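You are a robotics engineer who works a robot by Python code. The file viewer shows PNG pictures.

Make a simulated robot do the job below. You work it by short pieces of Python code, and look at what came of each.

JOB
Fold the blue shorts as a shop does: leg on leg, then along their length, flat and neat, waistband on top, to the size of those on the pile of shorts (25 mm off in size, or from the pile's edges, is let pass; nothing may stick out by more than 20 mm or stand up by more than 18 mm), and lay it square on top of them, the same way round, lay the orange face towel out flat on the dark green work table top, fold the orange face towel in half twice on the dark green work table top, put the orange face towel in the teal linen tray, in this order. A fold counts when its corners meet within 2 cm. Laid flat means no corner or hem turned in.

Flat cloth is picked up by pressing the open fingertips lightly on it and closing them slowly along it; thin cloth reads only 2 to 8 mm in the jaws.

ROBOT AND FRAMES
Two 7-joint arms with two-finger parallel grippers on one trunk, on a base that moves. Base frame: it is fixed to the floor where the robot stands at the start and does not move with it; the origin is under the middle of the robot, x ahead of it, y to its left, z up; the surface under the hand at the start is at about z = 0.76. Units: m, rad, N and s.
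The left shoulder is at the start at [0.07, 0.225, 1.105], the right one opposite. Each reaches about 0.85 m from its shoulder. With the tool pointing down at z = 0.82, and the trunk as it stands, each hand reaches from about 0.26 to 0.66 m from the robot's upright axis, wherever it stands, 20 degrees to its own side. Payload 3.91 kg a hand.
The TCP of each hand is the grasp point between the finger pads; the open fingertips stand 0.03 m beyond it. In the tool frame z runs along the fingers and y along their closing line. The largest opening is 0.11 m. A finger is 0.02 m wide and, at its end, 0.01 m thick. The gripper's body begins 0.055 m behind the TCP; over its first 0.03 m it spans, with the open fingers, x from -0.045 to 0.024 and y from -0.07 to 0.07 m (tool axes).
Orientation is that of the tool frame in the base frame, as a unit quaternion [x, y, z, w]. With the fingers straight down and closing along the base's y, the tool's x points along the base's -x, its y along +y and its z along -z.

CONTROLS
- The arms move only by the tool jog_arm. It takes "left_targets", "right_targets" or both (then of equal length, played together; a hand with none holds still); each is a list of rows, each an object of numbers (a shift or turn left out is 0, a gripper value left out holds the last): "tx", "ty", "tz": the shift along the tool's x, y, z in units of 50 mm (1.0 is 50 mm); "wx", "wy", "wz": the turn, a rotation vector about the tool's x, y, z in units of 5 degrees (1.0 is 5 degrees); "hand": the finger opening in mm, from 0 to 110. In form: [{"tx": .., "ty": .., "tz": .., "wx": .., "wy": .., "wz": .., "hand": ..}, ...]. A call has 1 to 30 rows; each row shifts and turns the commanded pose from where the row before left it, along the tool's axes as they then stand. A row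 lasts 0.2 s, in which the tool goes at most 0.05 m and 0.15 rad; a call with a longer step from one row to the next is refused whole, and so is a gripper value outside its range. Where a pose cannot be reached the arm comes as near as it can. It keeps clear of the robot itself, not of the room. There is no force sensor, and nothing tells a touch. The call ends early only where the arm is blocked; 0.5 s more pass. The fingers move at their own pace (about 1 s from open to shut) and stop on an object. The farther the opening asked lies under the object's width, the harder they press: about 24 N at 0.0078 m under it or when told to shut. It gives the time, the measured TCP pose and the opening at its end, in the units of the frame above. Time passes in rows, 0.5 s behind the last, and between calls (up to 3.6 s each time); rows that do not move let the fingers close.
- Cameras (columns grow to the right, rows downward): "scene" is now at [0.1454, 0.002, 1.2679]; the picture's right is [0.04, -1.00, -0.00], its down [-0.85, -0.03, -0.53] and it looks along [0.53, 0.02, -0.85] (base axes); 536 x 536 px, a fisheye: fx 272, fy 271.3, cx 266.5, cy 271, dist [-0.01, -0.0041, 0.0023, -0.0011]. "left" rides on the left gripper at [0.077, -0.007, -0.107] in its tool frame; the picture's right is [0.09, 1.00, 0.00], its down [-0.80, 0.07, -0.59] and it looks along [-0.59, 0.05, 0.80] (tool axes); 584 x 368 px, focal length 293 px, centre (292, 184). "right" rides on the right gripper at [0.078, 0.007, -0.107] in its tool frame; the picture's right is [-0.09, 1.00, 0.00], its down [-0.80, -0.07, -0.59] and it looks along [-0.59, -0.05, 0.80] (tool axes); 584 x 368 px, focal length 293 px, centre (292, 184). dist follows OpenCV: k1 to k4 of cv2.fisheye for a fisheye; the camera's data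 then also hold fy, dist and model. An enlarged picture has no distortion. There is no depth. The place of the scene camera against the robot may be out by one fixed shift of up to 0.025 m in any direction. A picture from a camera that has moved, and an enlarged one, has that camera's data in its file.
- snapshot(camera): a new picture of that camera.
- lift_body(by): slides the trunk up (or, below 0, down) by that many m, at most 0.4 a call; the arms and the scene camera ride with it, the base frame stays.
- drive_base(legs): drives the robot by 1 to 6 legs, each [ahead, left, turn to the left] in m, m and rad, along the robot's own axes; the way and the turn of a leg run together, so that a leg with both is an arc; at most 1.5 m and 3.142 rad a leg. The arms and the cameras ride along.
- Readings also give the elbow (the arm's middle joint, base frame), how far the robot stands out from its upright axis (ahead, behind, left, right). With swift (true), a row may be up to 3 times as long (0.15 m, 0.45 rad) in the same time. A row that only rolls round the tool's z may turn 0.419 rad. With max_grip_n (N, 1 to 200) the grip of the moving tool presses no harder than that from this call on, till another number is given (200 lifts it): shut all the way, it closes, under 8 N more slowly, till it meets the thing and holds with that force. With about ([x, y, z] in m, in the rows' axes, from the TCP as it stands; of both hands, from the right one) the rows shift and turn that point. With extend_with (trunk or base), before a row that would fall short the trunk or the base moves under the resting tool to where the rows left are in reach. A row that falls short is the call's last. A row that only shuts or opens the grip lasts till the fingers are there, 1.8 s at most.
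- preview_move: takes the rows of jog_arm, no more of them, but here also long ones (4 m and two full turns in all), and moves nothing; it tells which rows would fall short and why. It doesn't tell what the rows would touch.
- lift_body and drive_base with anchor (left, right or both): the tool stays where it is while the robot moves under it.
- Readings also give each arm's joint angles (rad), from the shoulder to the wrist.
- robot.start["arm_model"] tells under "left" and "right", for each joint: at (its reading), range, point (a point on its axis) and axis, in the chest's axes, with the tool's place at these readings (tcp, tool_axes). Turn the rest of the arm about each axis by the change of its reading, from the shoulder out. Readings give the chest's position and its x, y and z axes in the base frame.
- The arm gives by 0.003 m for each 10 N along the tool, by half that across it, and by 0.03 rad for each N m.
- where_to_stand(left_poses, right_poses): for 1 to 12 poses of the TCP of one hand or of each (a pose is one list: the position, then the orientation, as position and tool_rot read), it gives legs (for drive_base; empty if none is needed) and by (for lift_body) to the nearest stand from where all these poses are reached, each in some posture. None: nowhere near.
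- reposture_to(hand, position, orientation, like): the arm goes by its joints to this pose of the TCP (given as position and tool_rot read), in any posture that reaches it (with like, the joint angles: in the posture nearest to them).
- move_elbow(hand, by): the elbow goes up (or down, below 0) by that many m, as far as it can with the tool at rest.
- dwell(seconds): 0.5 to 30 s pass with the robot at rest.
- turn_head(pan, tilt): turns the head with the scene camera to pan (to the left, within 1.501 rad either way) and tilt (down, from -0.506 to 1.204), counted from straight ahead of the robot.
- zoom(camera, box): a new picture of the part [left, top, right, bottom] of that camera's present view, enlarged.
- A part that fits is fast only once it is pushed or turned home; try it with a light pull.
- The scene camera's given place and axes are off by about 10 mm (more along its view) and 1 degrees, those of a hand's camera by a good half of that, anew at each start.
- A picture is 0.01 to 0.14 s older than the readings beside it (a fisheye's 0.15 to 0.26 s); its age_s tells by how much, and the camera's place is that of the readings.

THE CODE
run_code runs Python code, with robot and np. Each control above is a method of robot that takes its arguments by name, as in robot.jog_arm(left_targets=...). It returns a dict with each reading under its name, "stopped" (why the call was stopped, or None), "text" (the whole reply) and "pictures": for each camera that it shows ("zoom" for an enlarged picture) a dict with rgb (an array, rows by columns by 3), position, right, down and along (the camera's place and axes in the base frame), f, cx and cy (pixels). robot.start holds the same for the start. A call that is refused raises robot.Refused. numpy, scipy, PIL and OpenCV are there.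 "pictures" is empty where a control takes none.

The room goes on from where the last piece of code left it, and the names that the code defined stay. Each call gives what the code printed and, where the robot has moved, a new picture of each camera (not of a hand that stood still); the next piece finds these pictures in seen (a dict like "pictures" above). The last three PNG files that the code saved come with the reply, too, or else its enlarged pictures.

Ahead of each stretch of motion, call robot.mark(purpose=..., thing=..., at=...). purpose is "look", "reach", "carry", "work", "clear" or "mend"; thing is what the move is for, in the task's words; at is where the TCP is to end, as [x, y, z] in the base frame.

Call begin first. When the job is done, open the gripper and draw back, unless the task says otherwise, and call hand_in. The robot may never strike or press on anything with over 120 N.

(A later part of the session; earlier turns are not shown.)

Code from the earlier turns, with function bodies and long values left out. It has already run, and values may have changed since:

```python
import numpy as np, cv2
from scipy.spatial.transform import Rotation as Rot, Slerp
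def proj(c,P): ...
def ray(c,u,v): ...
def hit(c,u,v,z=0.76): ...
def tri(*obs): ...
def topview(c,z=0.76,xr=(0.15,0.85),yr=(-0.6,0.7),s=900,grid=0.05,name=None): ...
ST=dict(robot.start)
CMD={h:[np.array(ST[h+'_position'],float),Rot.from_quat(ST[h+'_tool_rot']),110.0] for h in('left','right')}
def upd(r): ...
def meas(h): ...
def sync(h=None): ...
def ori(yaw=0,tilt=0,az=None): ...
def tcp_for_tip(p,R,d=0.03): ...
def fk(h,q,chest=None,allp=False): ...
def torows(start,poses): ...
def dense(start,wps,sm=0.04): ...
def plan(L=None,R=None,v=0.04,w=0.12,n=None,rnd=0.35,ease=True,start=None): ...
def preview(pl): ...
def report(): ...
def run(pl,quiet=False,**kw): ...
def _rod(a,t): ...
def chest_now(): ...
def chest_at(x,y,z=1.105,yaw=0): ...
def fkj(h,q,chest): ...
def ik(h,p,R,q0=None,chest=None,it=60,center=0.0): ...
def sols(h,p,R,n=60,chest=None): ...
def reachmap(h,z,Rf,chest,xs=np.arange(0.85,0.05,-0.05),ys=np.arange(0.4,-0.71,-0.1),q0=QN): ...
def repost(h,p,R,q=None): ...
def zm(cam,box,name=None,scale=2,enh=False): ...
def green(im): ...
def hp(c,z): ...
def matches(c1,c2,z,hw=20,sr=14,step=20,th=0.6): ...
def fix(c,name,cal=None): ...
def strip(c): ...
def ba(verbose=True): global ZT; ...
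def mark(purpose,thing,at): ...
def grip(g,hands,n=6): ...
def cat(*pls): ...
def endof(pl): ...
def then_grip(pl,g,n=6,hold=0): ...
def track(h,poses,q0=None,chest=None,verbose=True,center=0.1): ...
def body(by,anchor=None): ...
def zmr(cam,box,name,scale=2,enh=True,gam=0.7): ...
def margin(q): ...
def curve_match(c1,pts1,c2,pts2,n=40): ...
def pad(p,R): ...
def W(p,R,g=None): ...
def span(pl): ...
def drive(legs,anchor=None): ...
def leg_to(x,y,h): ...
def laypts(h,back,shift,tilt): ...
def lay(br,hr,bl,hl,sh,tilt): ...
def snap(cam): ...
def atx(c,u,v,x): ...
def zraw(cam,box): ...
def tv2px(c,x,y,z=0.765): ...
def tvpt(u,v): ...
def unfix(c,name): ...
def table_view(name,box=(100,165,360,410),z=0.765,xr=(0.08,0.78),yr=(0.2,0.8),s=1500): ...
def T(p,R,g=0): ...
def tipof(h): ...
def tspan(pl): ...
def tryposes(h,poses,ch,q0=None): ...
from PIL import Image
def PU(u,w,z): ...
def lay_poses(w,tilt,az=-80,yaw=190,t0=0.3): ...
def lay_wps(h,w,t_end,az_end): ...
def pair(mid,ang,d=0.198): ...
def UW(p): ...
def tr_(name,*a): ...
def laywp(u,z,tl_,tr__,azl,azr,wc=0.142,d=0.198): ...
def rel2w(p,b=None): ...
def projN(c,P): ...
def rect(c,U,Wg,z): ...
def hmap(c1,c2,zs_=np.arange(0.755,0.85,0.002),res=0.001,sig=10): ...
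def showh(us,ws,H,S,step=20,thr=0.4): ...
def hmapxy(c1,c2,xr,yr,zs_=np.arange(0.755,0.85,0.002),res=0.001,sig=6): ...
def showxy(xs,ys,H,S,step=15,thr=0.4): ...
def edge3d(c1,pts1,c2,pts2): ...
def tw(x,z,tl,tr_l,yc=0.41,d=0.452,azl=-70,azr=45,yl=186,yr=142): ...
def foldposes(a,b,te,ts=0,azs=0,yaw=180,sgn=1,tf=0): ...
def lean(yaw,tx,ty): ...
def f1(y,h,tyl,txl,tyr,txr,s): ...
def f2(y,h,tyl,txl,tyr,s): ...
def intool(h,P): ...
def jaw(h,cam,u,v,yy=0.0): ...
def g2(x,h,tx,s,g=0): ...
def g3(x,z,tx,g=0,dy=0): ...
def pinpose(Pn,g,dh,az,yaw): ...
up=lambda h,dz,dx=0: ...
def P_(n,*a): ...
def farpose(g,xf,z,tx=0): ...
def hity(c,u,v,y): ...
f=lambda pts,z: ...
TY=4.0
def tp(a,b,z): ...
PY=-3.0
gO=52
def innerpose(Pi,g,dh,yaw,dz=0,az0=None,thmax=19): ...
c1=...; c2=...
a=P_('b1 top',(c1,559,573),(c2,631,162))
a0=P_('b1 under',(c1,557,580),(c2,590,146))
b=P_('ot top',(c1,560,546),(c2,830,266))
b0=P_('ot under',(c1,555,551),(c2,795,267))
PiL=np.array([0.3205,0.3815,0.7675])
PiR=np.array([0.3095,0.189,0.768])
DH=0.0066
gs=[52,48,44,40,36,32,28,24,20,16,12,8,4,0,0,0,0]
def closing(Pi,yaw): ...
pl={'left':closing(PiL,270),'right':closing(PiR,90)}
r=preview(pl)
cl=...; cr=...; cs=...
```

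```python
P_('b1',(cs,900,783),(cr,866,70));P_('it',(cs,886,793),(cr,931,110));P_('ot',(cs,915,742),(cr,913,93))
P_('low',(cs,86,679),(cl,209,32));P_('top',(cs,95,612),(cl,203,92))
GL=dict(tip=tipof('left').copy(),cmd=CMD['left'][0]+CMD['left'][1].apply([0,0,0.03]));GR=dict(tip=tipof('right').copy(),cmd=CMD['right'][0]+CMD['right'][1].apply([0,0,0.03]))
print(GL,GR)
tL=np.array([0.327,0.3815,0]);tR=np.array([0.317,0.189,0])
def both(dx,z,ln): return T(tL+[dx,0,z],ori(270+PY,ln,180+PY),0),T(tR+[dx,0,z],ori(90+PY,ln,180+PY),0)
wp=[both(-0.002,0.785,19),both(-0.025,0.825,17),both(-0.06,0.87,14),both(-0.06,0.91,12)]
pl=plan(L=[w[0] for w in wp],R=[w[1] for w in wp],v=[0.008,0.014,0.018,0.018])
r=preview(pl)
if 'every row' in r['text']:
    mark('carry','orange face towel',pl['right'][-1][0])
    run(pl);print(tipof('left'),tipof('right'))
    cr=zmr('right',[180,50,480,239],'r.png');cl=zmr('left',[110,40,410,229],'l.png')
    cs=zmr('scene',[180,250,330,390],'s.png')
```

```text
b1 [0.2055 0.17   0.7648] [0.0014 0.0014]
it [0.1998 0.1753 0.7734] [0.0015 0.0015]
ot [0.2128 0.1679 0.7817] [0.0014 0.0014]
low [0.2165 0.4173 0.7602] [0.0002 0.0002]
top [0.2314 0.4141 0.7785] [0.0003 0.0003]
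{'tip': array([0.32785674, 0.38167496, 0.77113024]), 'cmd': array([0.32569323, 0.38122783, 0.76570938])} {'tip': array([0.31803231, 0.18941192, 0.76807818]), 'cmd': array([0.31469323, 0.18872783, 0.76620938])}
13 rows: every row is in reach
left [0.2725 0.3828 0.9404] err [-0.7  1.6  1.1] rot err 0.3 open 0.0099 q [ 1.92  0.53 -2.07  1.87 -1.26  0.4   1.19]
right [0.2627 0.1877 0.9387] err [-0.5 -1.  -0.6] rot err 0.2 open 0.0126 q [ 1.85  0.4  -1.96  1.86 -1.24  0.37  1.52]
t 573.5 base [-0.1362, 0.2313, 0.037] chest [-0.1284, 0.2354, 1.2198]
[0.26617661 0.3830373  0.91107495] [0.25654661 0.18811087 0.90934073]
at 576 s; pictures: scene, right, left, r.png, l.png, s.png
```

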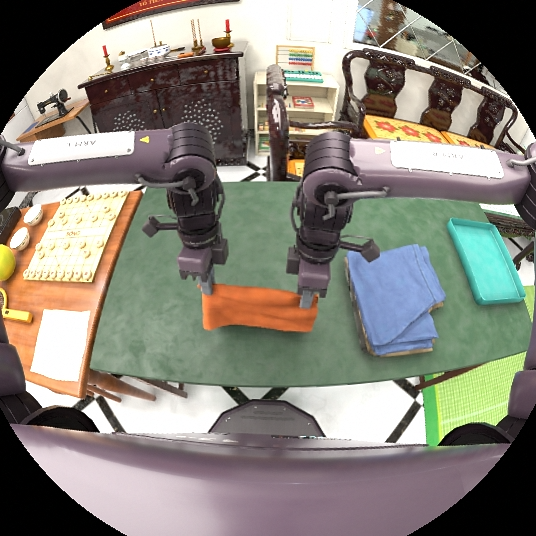

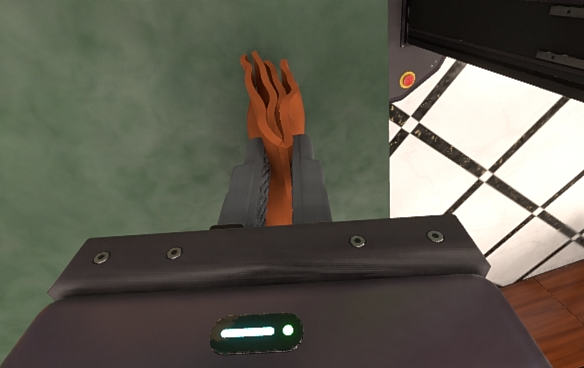

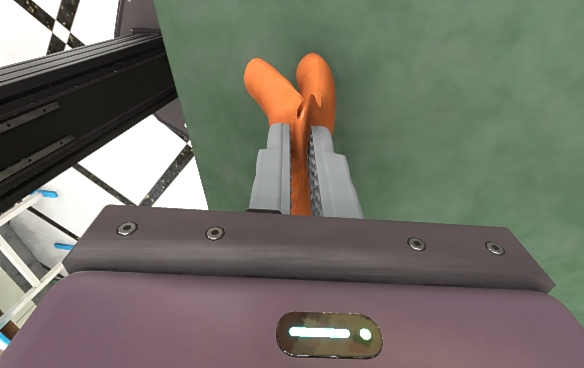

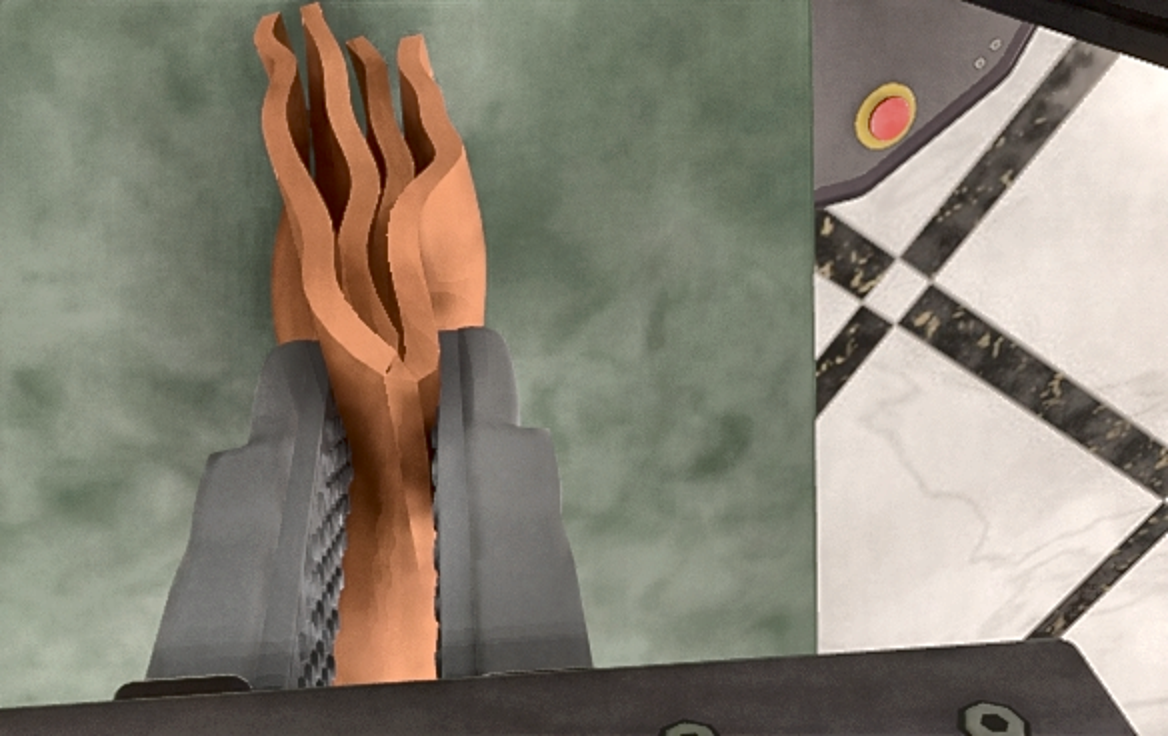

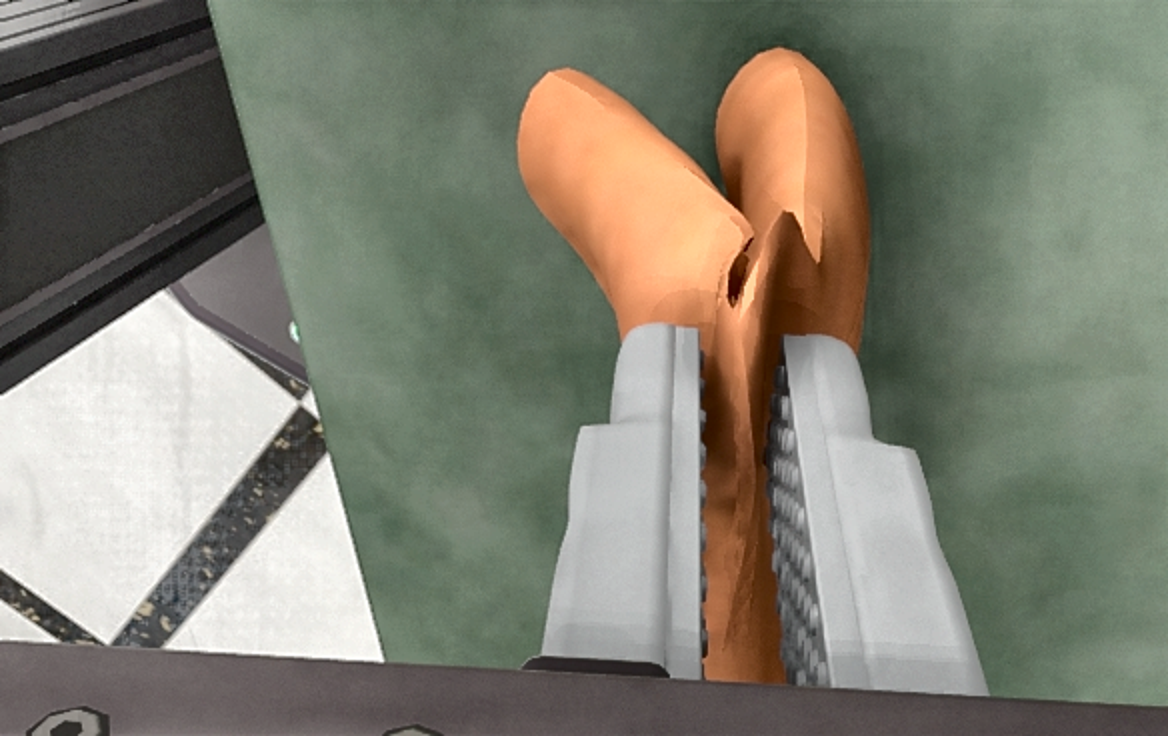

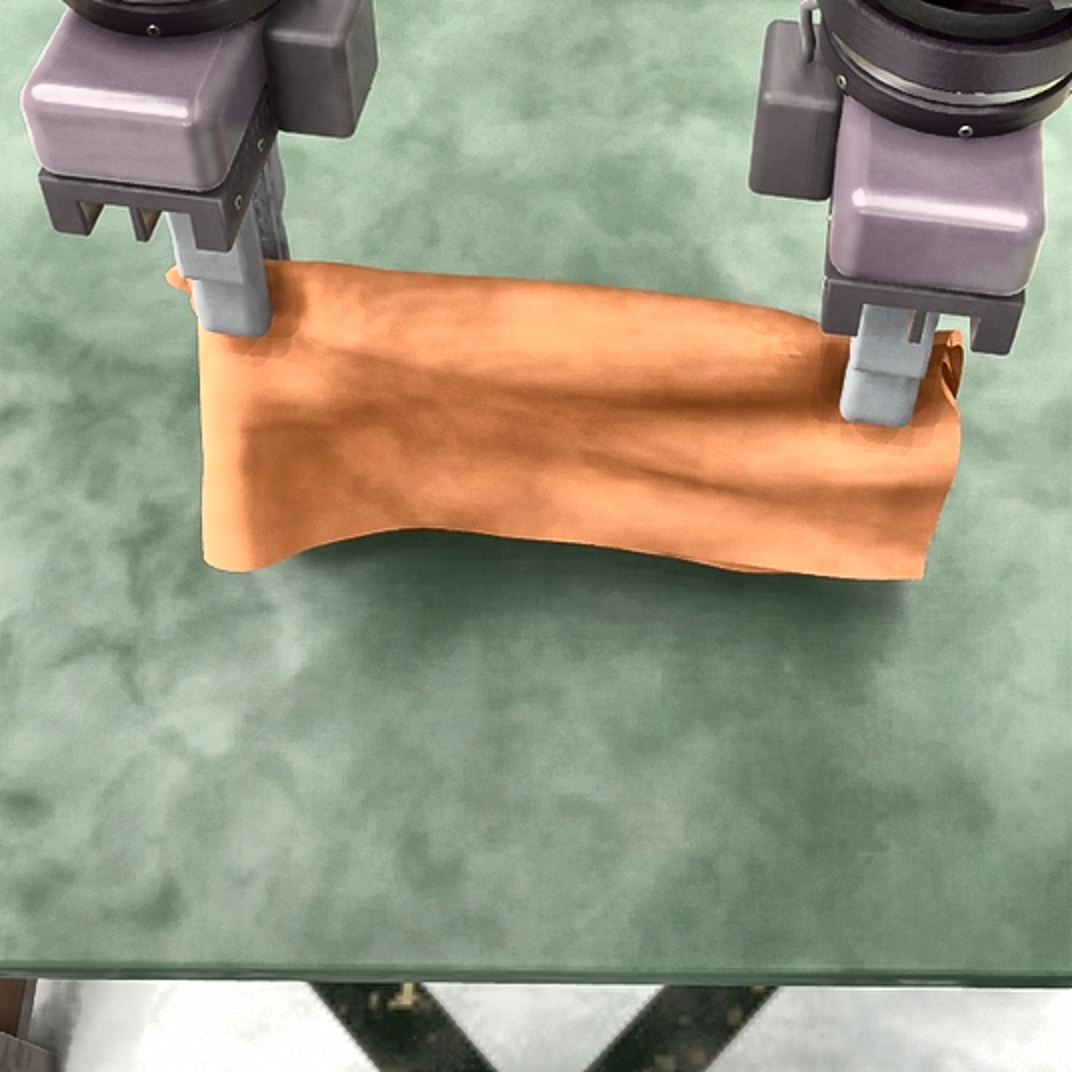

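```python
GOAL=(0.012,-0.290,-0.16)
HS=np.linalg.norm((tL-tR)[:2])/2;print('half spacing',HS)
def trayposes(a,z,ln,db=0.0,ty=None):
    ty=TY if ty is None else ty
    return T(tp(a,HS+db,z),ori(270+ty,ln,180+ty),0),T(tp(a,-HS+db,z),ori(90+ty,ln,180+ty),0)
x0,y0,h0=ST['robot x, y, heading']
def to_now(ps):
    Rz=Rot.from_euler('z',h0-GOAL[2]);p,R,g=ps
    return (Rz.apply(p-np.array([GOAL[0],GOAL[1],0]))+[x0,y0,0],Rz*R,g)
eL,eR=[to_now(p) for p in trayposes(0.06,0.99,12)]
print(eL[0],eR[0])
def mid(h,e,s,z):
    p=CMD[h][0]*(1-s)+e[0]*s;p[2]=z
    return (p,Slerp([0,1],Rot.concatenate([CMD[h][1],e[1]]))(s),0)
pl=plan(L=[mid('left',eL,0.2,1.015),eL],R=[mid('right',eR,0.2,1.015),eR],v=[0.025,0.03])
print([round(float(np.linalg.norm(a[0]-b[0])),4) for a,b in zip(pl['left'],pl['right'])])
r=preview(pl)
print(leg_to(*GOAL))
```

```text
half spacing 0.09637978263100618
[0.28395908 0.18184596 1.01934443] [ 0.33478182 -0.00409301  1.01934443]
[0.1925, 0.192, 0.1916, 0.191, 0.1905, 0.1903, 0.1905, 0.1911, 0.1921, 0.1928]
10 rows: every row is in reach
[np.float64(0.1799595676304005), np.float64(-0.5112059115642925), -0.197]
at 576 s; pictures: scene
```

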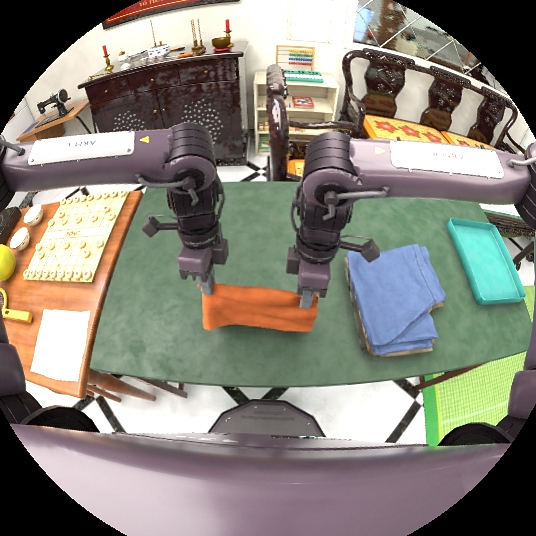

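```python
ctA=zmr('scene',[436,205,536,315],'t.png')
mark('carry','orange face towel',trayposes(0.06,0.99,12)[1][0])
run(pl)
r=drive([leg_to(*GOAL)])
report();print(tipof('left'),tipof('right'))
cs=zmr('scene',[230,190,430,390],'s.png')
cr=snap('right');cl=snap('left')
```

```text
left [0.2857 0.1835 1.0207] err [1.7 1.7 1.4] rot err 0.3 open 0.0097 q [ 2.    0.02 -1.89  1.52 -1.25  0.65  1.74]
right [ 0.334  -0.0025  1.0186] err [-0.8  1.6 -0.7] rot err 0.3 open 0.0126 q [ 2.27  0.65 -2.37  1.76 -1.33  0.61  0.67]
t 579.6 base [-0.1362, 0.2313, 0.037] chest [-0.1295, 0.2332, 1.2178]
left [ 0.4134 -0.408   1.0203] err [0. 0. 0.] rot err 0.0 open 0.0098 q [ 2.    0.02 -1.88  1.52 -1.25  0.66  1.75]
right [ 0.4278 -0.5994  1.0178] err [0. 0. 0.] rot err 0.0 open 0.0125 q [ 2.27  0.65 -2.37  1.76 -1.33  0.61  0.67]
t 583.7 base [0.0113, -0.2798, -0.15] chest [0.0175, -0.2809, 1.2194]
[ 0.40712132 -0.40831483  0.99096608] [ 0.42164905 -0.59972943  0.98843919]
at 585 s; pictures: scene, right, left, t.png, s.png
```

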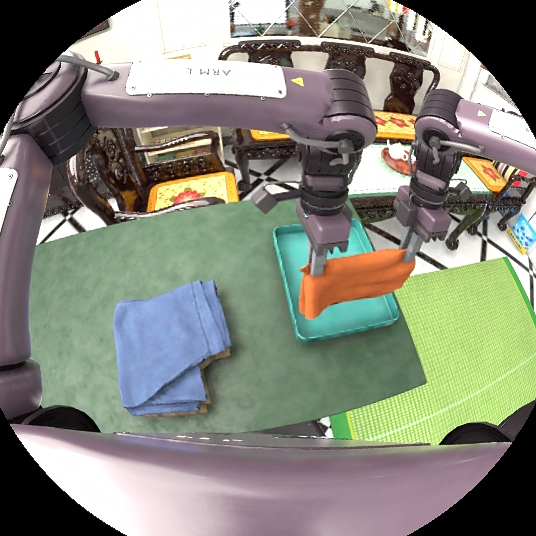

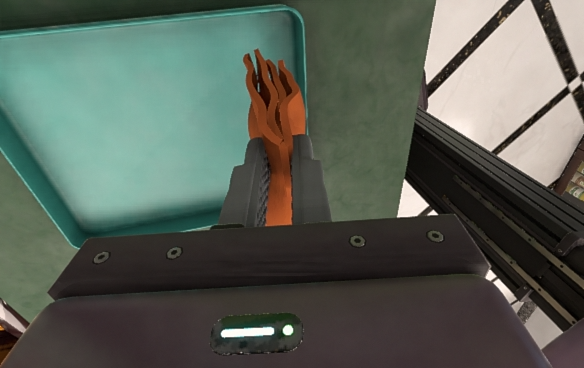

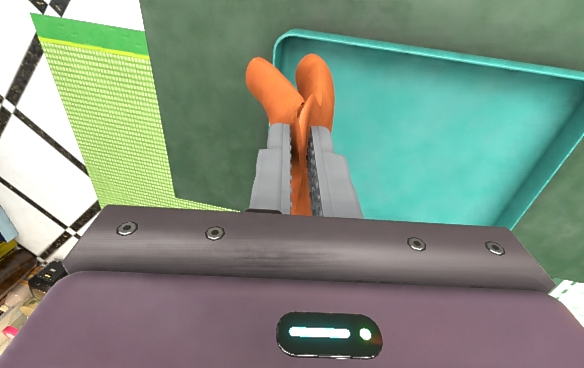

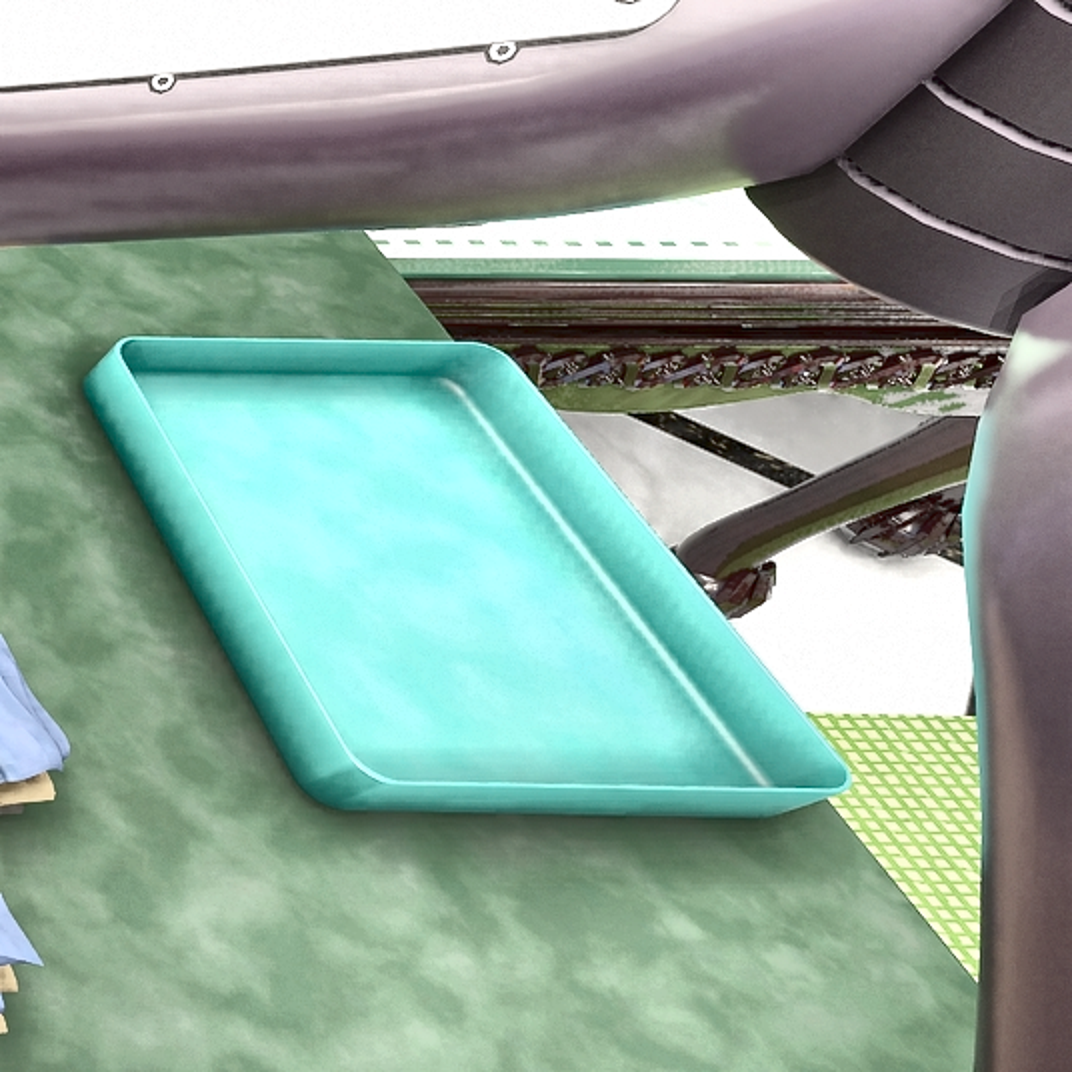

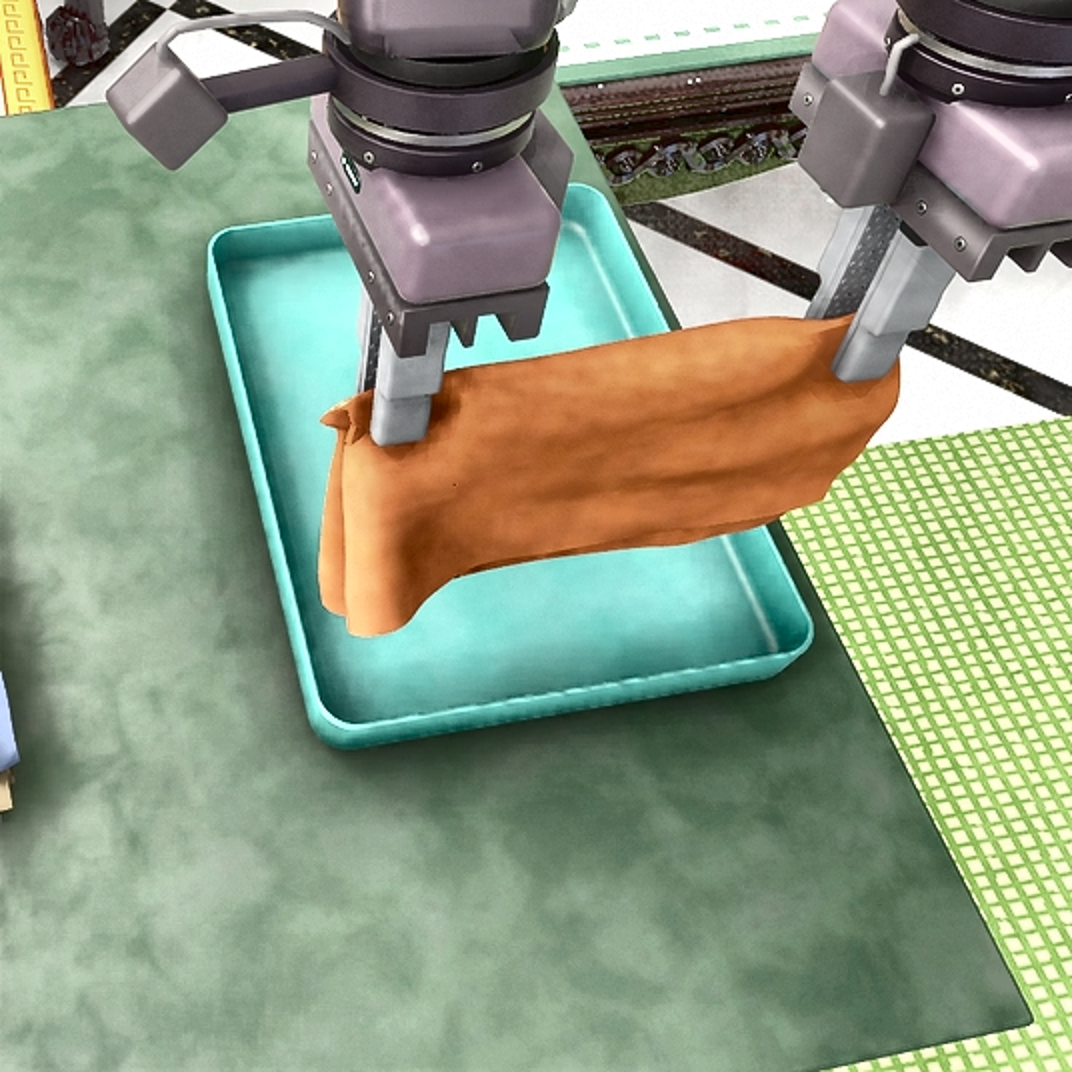

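```python
cr=zmr('right',[0,0,340,214],'r.png',gam=0.6);cl=zmr('left',[244,0,584,214],'l.png',gam=0.8)
ims=[topview(c,0.797,(0.30,0.72),(-0.70,-0.33),1400,0.05) for c in(cl,cs,cr)]
Image.fromarray(np.hstack(ims)).save('t2.png')
```

```text
at 585 s; pictures: r.png, l.png, t2.png
```

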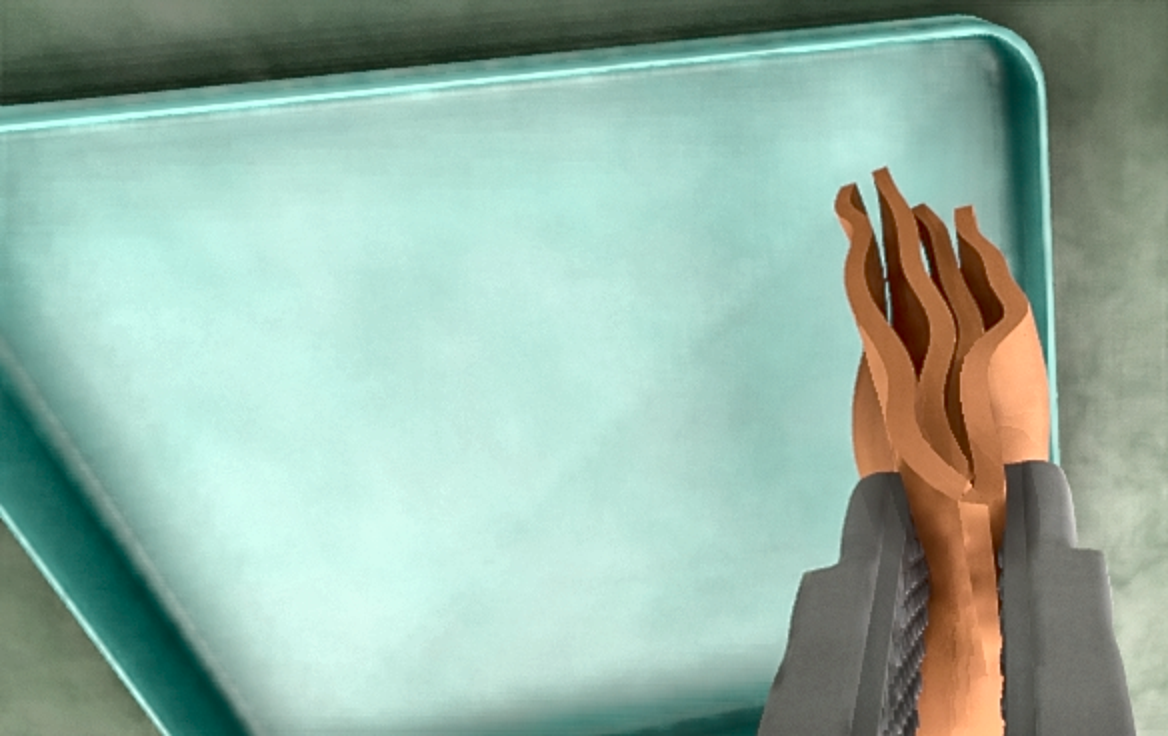

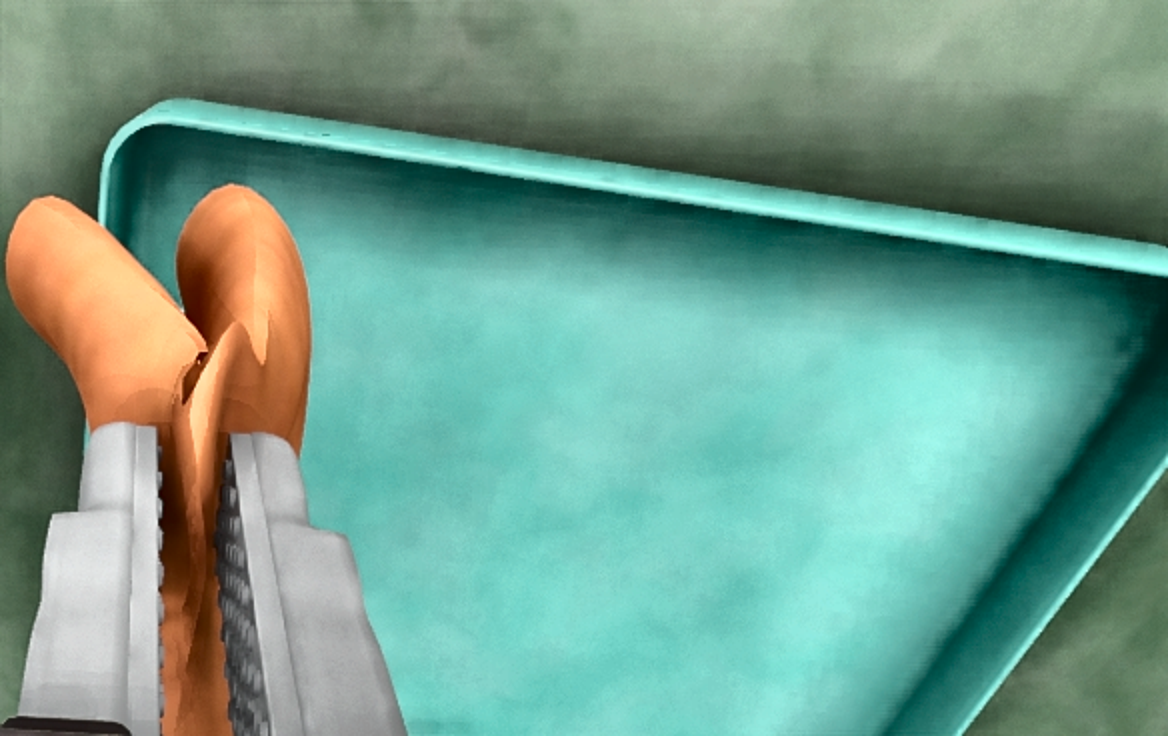

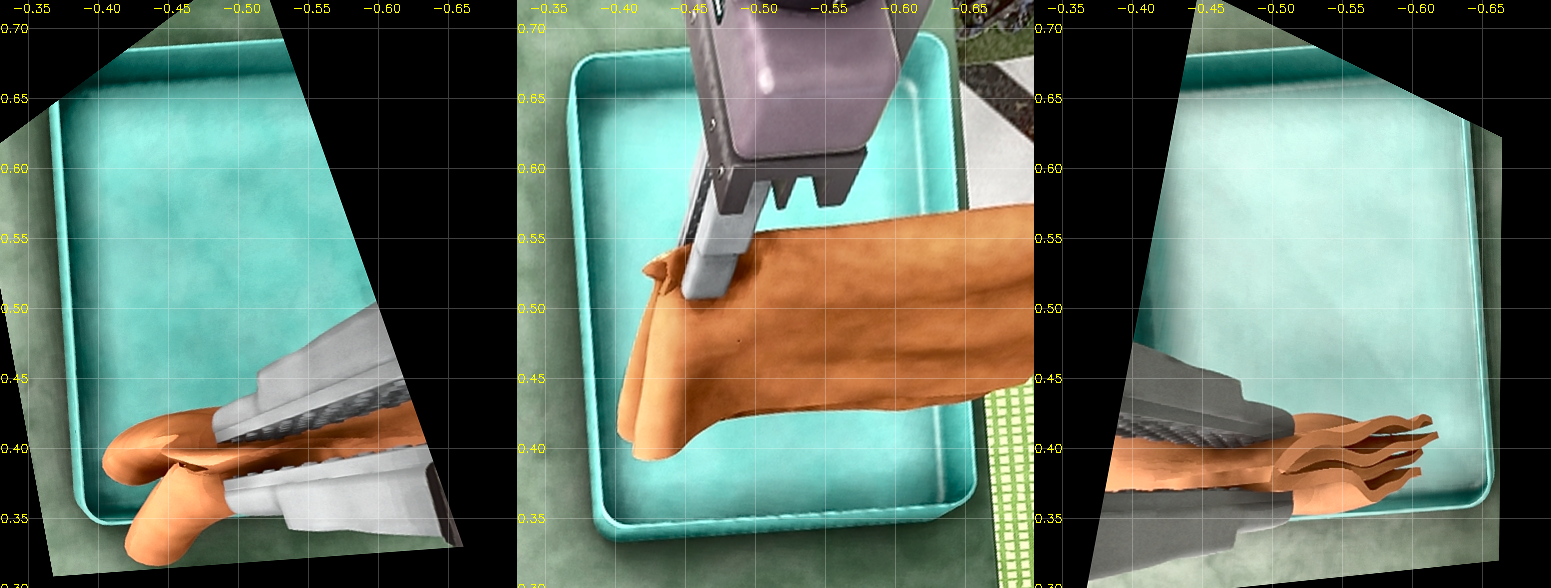

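```python
Lw=np.array([hit(cl,u,v,0.797) for u,v in[(175,125),(600,190),(1160,274)]]);Rw=np.array([hit(cr,u,v,0.797) for u,v in[(975,36),(500,84),(5,133)]])
Nw=np.array([hit(cl,108,190,0.797),hit(cr,1038,100,0.797),hit(cr,1050,400,0.797)])
print(Lw.round(4),Rw.round(4),Nw.round(4))
kl=np.polyfit(Lw[:,0],Lw[:,1],1);kr=np.polyfit(Rw[:,0],Rw[:,1],1);print(np.degrees(np.arctan(kl[0])),np.degrees(np.arctan(kr[0])))
TY=float(np.degrees(np.arctan((kl[0]+kr[0])/2)))
ex=np.array([np.cos(np.radians(TY)),np.sin(np.radians(TY)),0]);ey=np.array([-ex[1],ex[0],0])
ym=(np.polyval(kl,0.47)+np.polyval(kr,0.47))/2;M=np.array([0.47,ym,0]);an=np.mean((Nw-M)@ex);TC=M+an*ex
print('TY',TY,'TC',TC,'width',(np.polyval(kl,0.47)-np.polyval(kr,0.47))*ex[0])
ab=lambda p:np.array([(p-TC)@ex,(p-TC)@ey,p[2]]).round(4)
print('tips',ab(tipof('left')),ab(tipof('right')))
p=P_('ot',(cs,822,501),(cr,972,207));print(ab(p))
p=P_('left fold tip',(cs,320,421),(cl,236,322));print(ab(p))
p=P_('left top end',(cs,352,632),(cl,50,197));print(ab(p))
p=P_('left low end',(cs,324,606),(cl,232,185));print(ab(p))
for nm,(u,v,z) in dict(b1=(848,185,0.86),b2=(880,170,0.86),it=(922,205,0.87)).items(): print(nm,ab(hit(cr,u,v,z)))
print('floor corner',ab(hit(cs,773,648,0.764)),ab(hit(cs,727,540,0.764)))
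```

```text
[[ 0.3665 -0.3902  0.797 ]
 [ 0.4942 -0.3818  0.797 ]
 [ 0.6468 -0.3714  0.797 ]] [[ 0.3792 -0.6532  0.797 ]
 [ 0.513  -0.6434  0.797 ]
 [ 0.6352 -0.6347  0.797 ]] [[ 0.3483 -0.4131  0.797 ]
 [ 0.3595 -0.636   0.797 ]
 [ 0.3526 -0.5382  0.797 ]]
3.8260184324361157 4.128555706328599
TY 3.9773148370779916 TC [ 0.35307288 -0.5231069   0.        ] width 0.26267312047655783
tips [0.0619 0.1108 0.991 ] [ 0.0631 -0.0812  0.9884]
ot [ 0.3994 -0.627   0.8935] [0.0004 0.0004]
[ 0.039  -0.1069  0.8935]
left fold tip [ 0.411  -0.381   0.9845] [0.0002 0.0002]
[0.0676 0.1377 0.9845]
left top end [ 0.3562 -0.3944  0.8943] [0.001 0.001]
[0.012  0.1282 0.8943]
left low end [ 0.3919 -0.3939  0.8417] [0.0004 0.0004]
[0.0477 0.1262 0.8417]
b1 [ 0.0645 -0.1077  0.86  ]
b2 [ 0.056  -0.1103  0.86  ]
it [ 0.0477 -0.1031  0.87  ]
floor corner [ 0.0127 -0.1288  0.764 ] [ 0.0798 -0.1312  0.764 ]
at 585 s; pictures: none, as the robot has not moved
```

```python
x0,y0,h0=ST['robot x, y, heading']
for cz in(1.22,1.18,1.15):
    ch=chest_at(x0,y0,cz,h0);out=[]
    for a,ln in((0.165,19),(0.175,15),(0.185,12),(0.185,19)):
        o=[]
        for i,h in enumerate(('left','right')):
            q=np.array(ST[h+'_joint angles'])
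            for aa,z,l in((0.06,0.91,12),(0.10,0.86,12),(0.15,0.81,12),(a,0.772,ln)):
                p,R,_=trayposes(aa,z,l)[i];q,e1,e2=ik(h,p,R,q,ch,center=0.3)
            o.append('%.3f/%.2f'%(e1+0.2*e2,margin(q)))
        out.append(((a,ln),o))
    print(cz,out)
for a,ln in((0.165,19),(0.185,12)):
    wp=[trayposes(0.058,0.905,12),trayposes(0.088,0.885,12),trayposes(a-0.04,0.835,12),trayposes(a,0.772,ln)]
    preview(plan(L=[w[0] for w in wp],R=[w[1] for w in wp],v=0.018))
```

```text
1.22 [((0.165, 19), ['0.007/0.02', '0.000/0.02']), ((0.175, 15), ['0.003/0.02', '0.000/0.15']), ((0.185, 12), ['0.001/0.02', '0.000/0.16']), ((0.185, 19), ['0.019/0.02', '0.022/0.02'])]
1.18 [((0.165, 19), ['0.000/0.03', '0.000/0.10']), ((0.175, 15), ['0.000/0.04', '0.000/0.11']), ((0.185, 12), ['0.000/0.05', '0.000/0.14']), ((0.185, 19), ['0.010/0.02', '0.010/0.02'])]
1.15 [((0.165, 19), ['0.000/0.05', '0.000/0.07']), ((0.175, 15), ['0.000/0.07', '0.000/0.10']), ((0.185, 12), ['0.000/0.09', '0.000/0.13']), ((0.185, 19), ['0.004/0.02', '0.006/0.02'])]
16 rows: left hand would fall short: row 15, 16 (row 15: the arm would meet the robot's body; short by 0.004 m and 0.0 rad; the last pose is in reach with the trunk moved by -0.05 m; with extend_with the robot looks for a place from which the rows are in reach)
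17 rows: every row is in reach
at 585 s; pictures: scene
```

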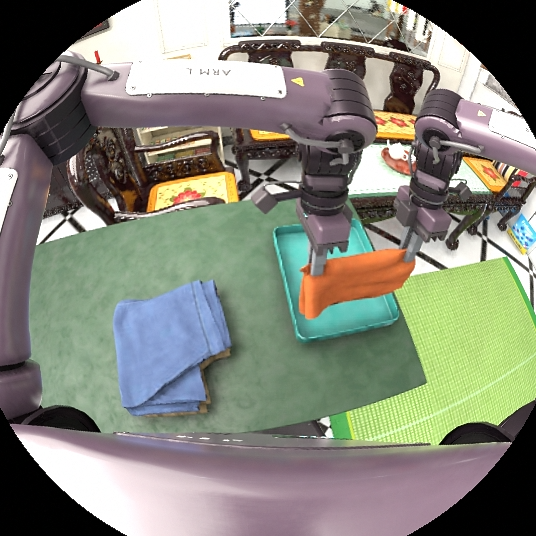

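```python
DB=-0.0007
mark('carry','orange face towel',trayposes(0.19,0.786,-18,DB)[1][0])
body(-0.04);report()
wp=[trayposes(0.060,0.925,12,DB),trayposes(0.062,0.903,12,DB),trayposes(0.093,0.883,10,DB),trayposes(0.118,0.865,0,DB)]
plA=plan(L=[w[0] for w in wp],R=[w[1] for w in wp],v=[0.012,0.01,0.009,0.011],w=0.07)
r=preview(plA)
if 'every row' in r['text']:
    run(plA);print(ab(tipof('left')),ab(tipof('right')))
    cr=zmr('right',[180,0,480,189],'r.png',gam=0.6);cl=zmr('left',[110,0,410,189],'l.png',gam=0.8)
    cs=zmr('scene',[270,230,420,370],'s.png')
```

```text
left [ 0.4134 -0.4066  0.9805] err [0. 0. 0.] rot err 0.1 open 0.0098 q [ 2.    0.02 -1.88  1.52 -1.25  0.65  1.75]
right [ 0.4269 -0.5988  0.9765] err [ 0. -0.  0.] rot err 0.2 open 0.0126 q [ 2.26  0.65 -2.37  1.76 -1.33  0.6   0.67]
t 585.8 base [0.0113, -0.2799, -0.15] chest [0.0169, -0.2815, 1.1803]
13 rows: every row is in reach
left [ 0.4652 -0.4209  0.8944] err [ 1.  -1.4 -0.6] rot err 0.4 open 0.0097 q [ 1.91 -0.1  -2.07  1.42 -1.09  0.41  1.75]
right [ 0.4772 -0.6112  0.8959] err [-0.3  0.6  0.9] rot err 0.2 open 0.0125 q [ 2.02  0.74 -2.27  1.69 -1.15  0.27  0.67]
t 589.5 base [0.0113, -0.2799, -0.15] chest [0.0183, -0.2802, 1.1776]
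[0.1189 0.094  0.8644] [ 0.1177 -0.0966  0.8659]
at 589 s; pictures: scene, right, left, r.png, l.png, s.png
```

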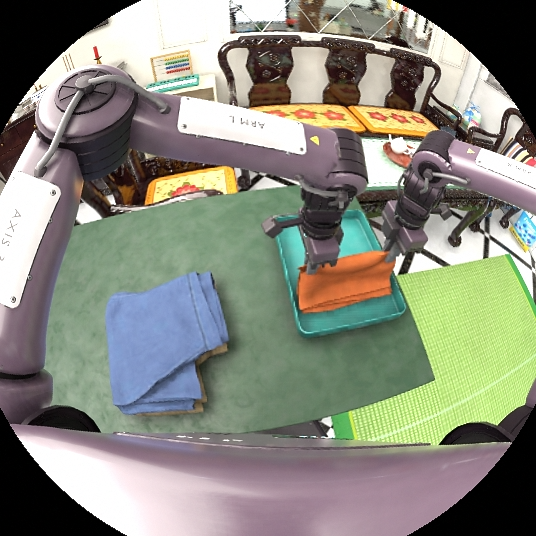

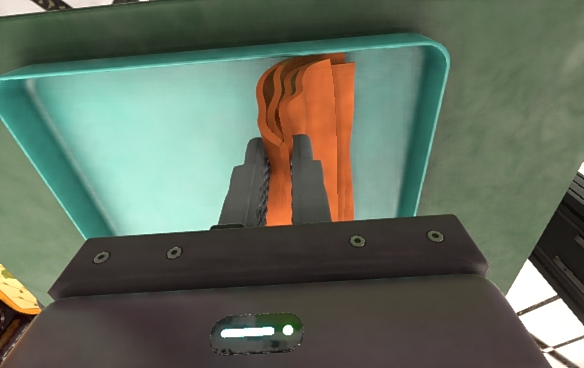

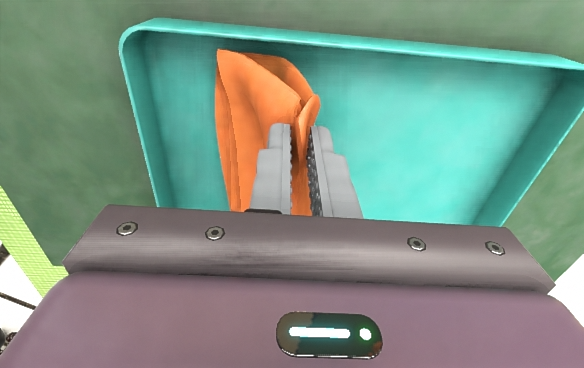

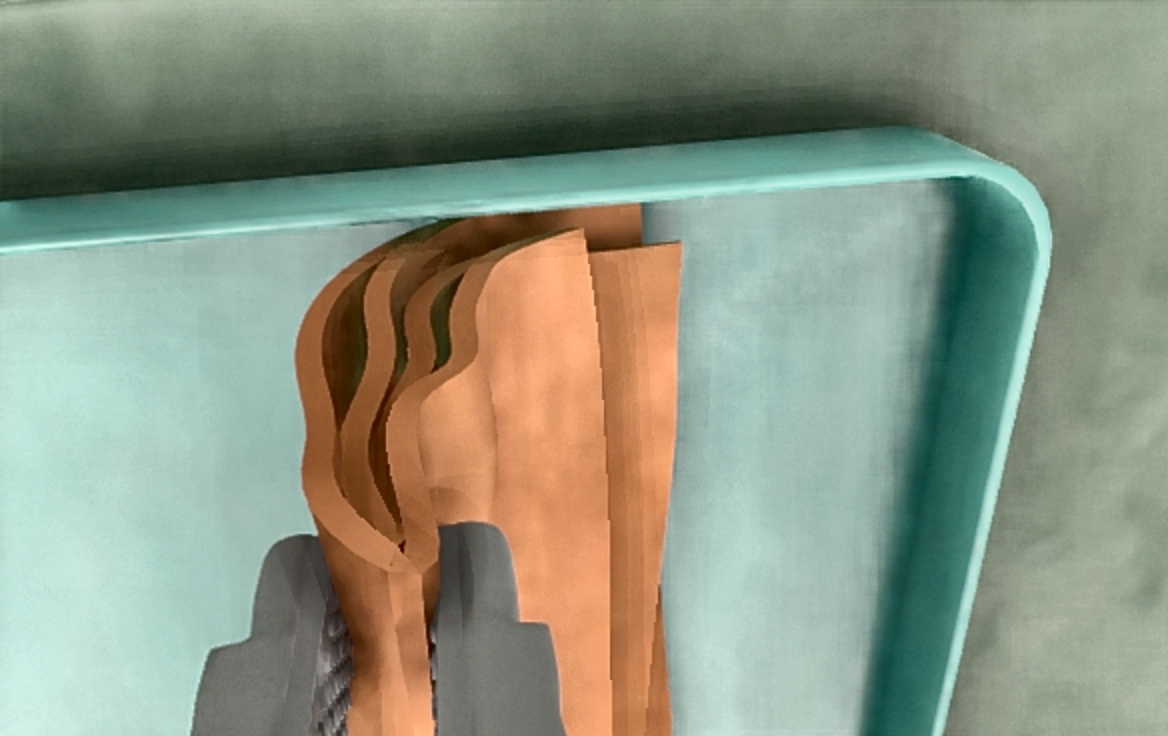

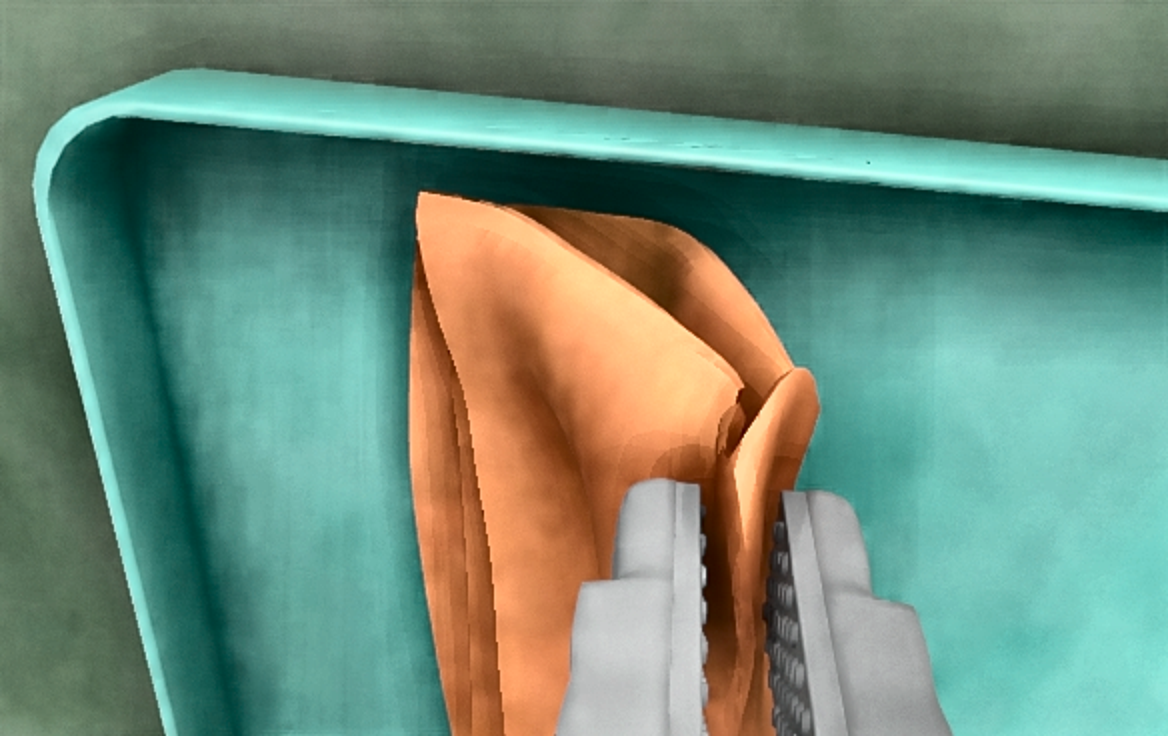

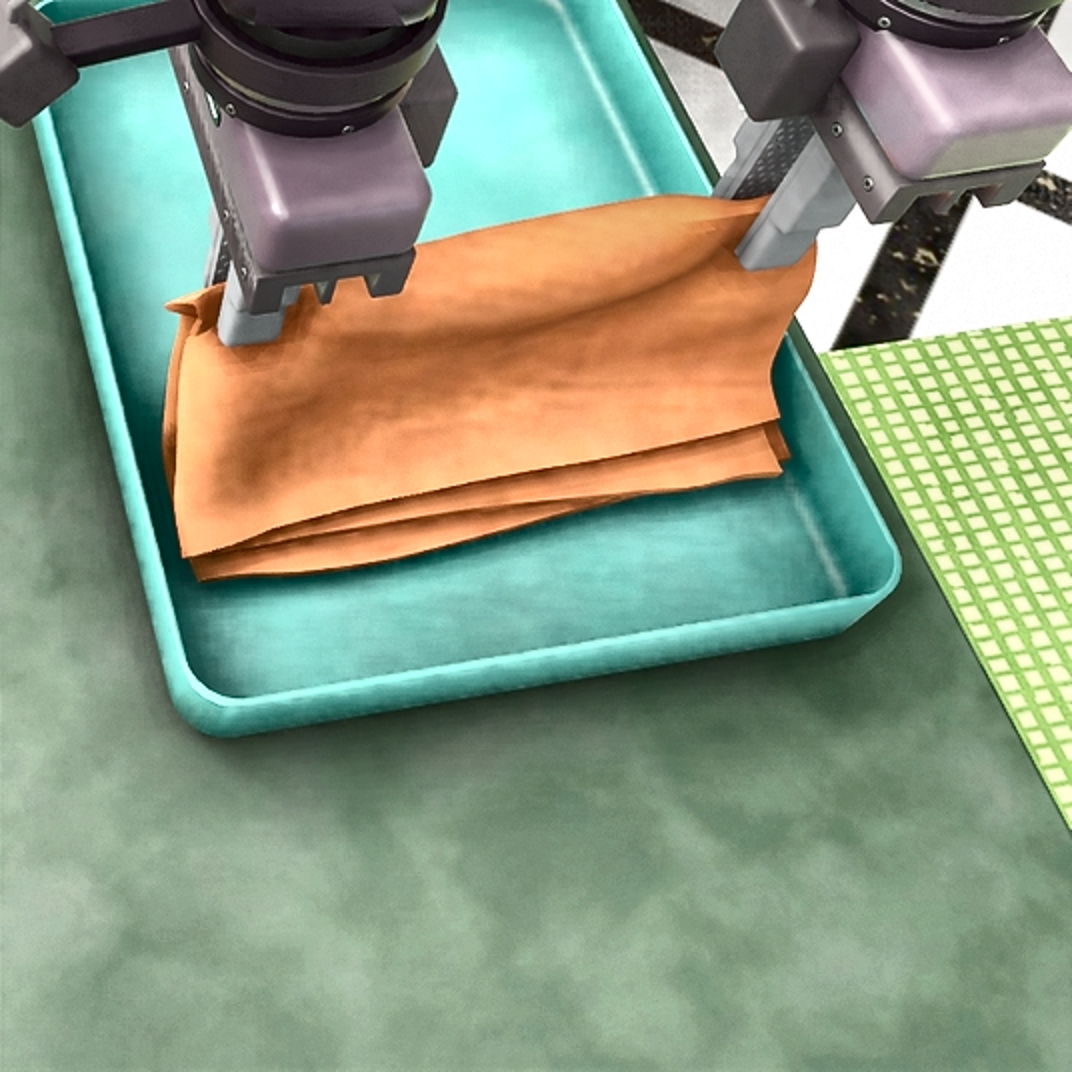

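```python
for n,a_,b_ in(('ot',(cs,779,418),(cr,583,230)),('it',(cs,781,473),(cr,681,241)),('ltop',(cs,183,556),(cl,420,192))):
    p,e=tri(a_,b_);print(n,ab(p),e)
print('b',ab(hit(cs,790,457,0.768)),'llow',ab(hit(cs,198,581,0.766)))
```

```text
ot [ 0.0798 -0.1246  0.7847] [0.0008 0.0008]
it [ 0.0597 -0.1195  0.7776] [0.0008 0.0008]
ltop [0.0628 0.1196 0.7818] [0.0009 0.0009]
b [ 0.0691 -0.1325  0.768 ] llow [0.0583 0.1123 0.766 ]
at 589 s; pictures: none, as the robot has not moved
```

```python
DB=0.0033
wp=[trayposes(0.153,0.836,-10,DB-0.001),trayposes(0.183,0.801,-18,DB),trayposes(0.192,0.786,-19,DB)]
plB=plan(L=[w[0] for w in wp],R=[w[1] for w in wp],v=[0.012,0.012,0.008],w=0.07)
r=preview(plB)
if 'every row' in r['text']:
    mark('carry','orange face towel',plB['right'][-1][0])
    run(plB);print(ab(tipof('left')),ab(tipof('right')))
    cr=zmr('right',[230,30,550,232],'r.png',gam=0.6);cl=zmr('left',[40,20,360,222],'l.png',gam=0.8)
    cs=zmr('scene',[270,230,420,370],'s.png')
```

```text
11 rows: every row is in reach
left [ 0.5282 -0.4111  0.816 ] err [ 0.2 -0.1  1.6] rot err 0.3 open 0.0095 q [ 1.72 -0.16 -2.17  1.3  -1.04 -0.03  1.71]
right [ 0.5427 -0.6031  0.8168] err [1.4 0.2 2.4] rot err 0.2 open 0.0125 q [ 1.73  0.8  -2.16  1.62 -0.82 -0.11  0.59]
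t 592.1 base [0.0113, -0.2799, -0.15] chest [0.0168, -0.2798, 1.1772]
[0.1922 0.0995 0.7876] [ 0.1933 -0.093   0.7884]
at 592 s; pictures: scene, right, left, r.png, l.png, s.png
```

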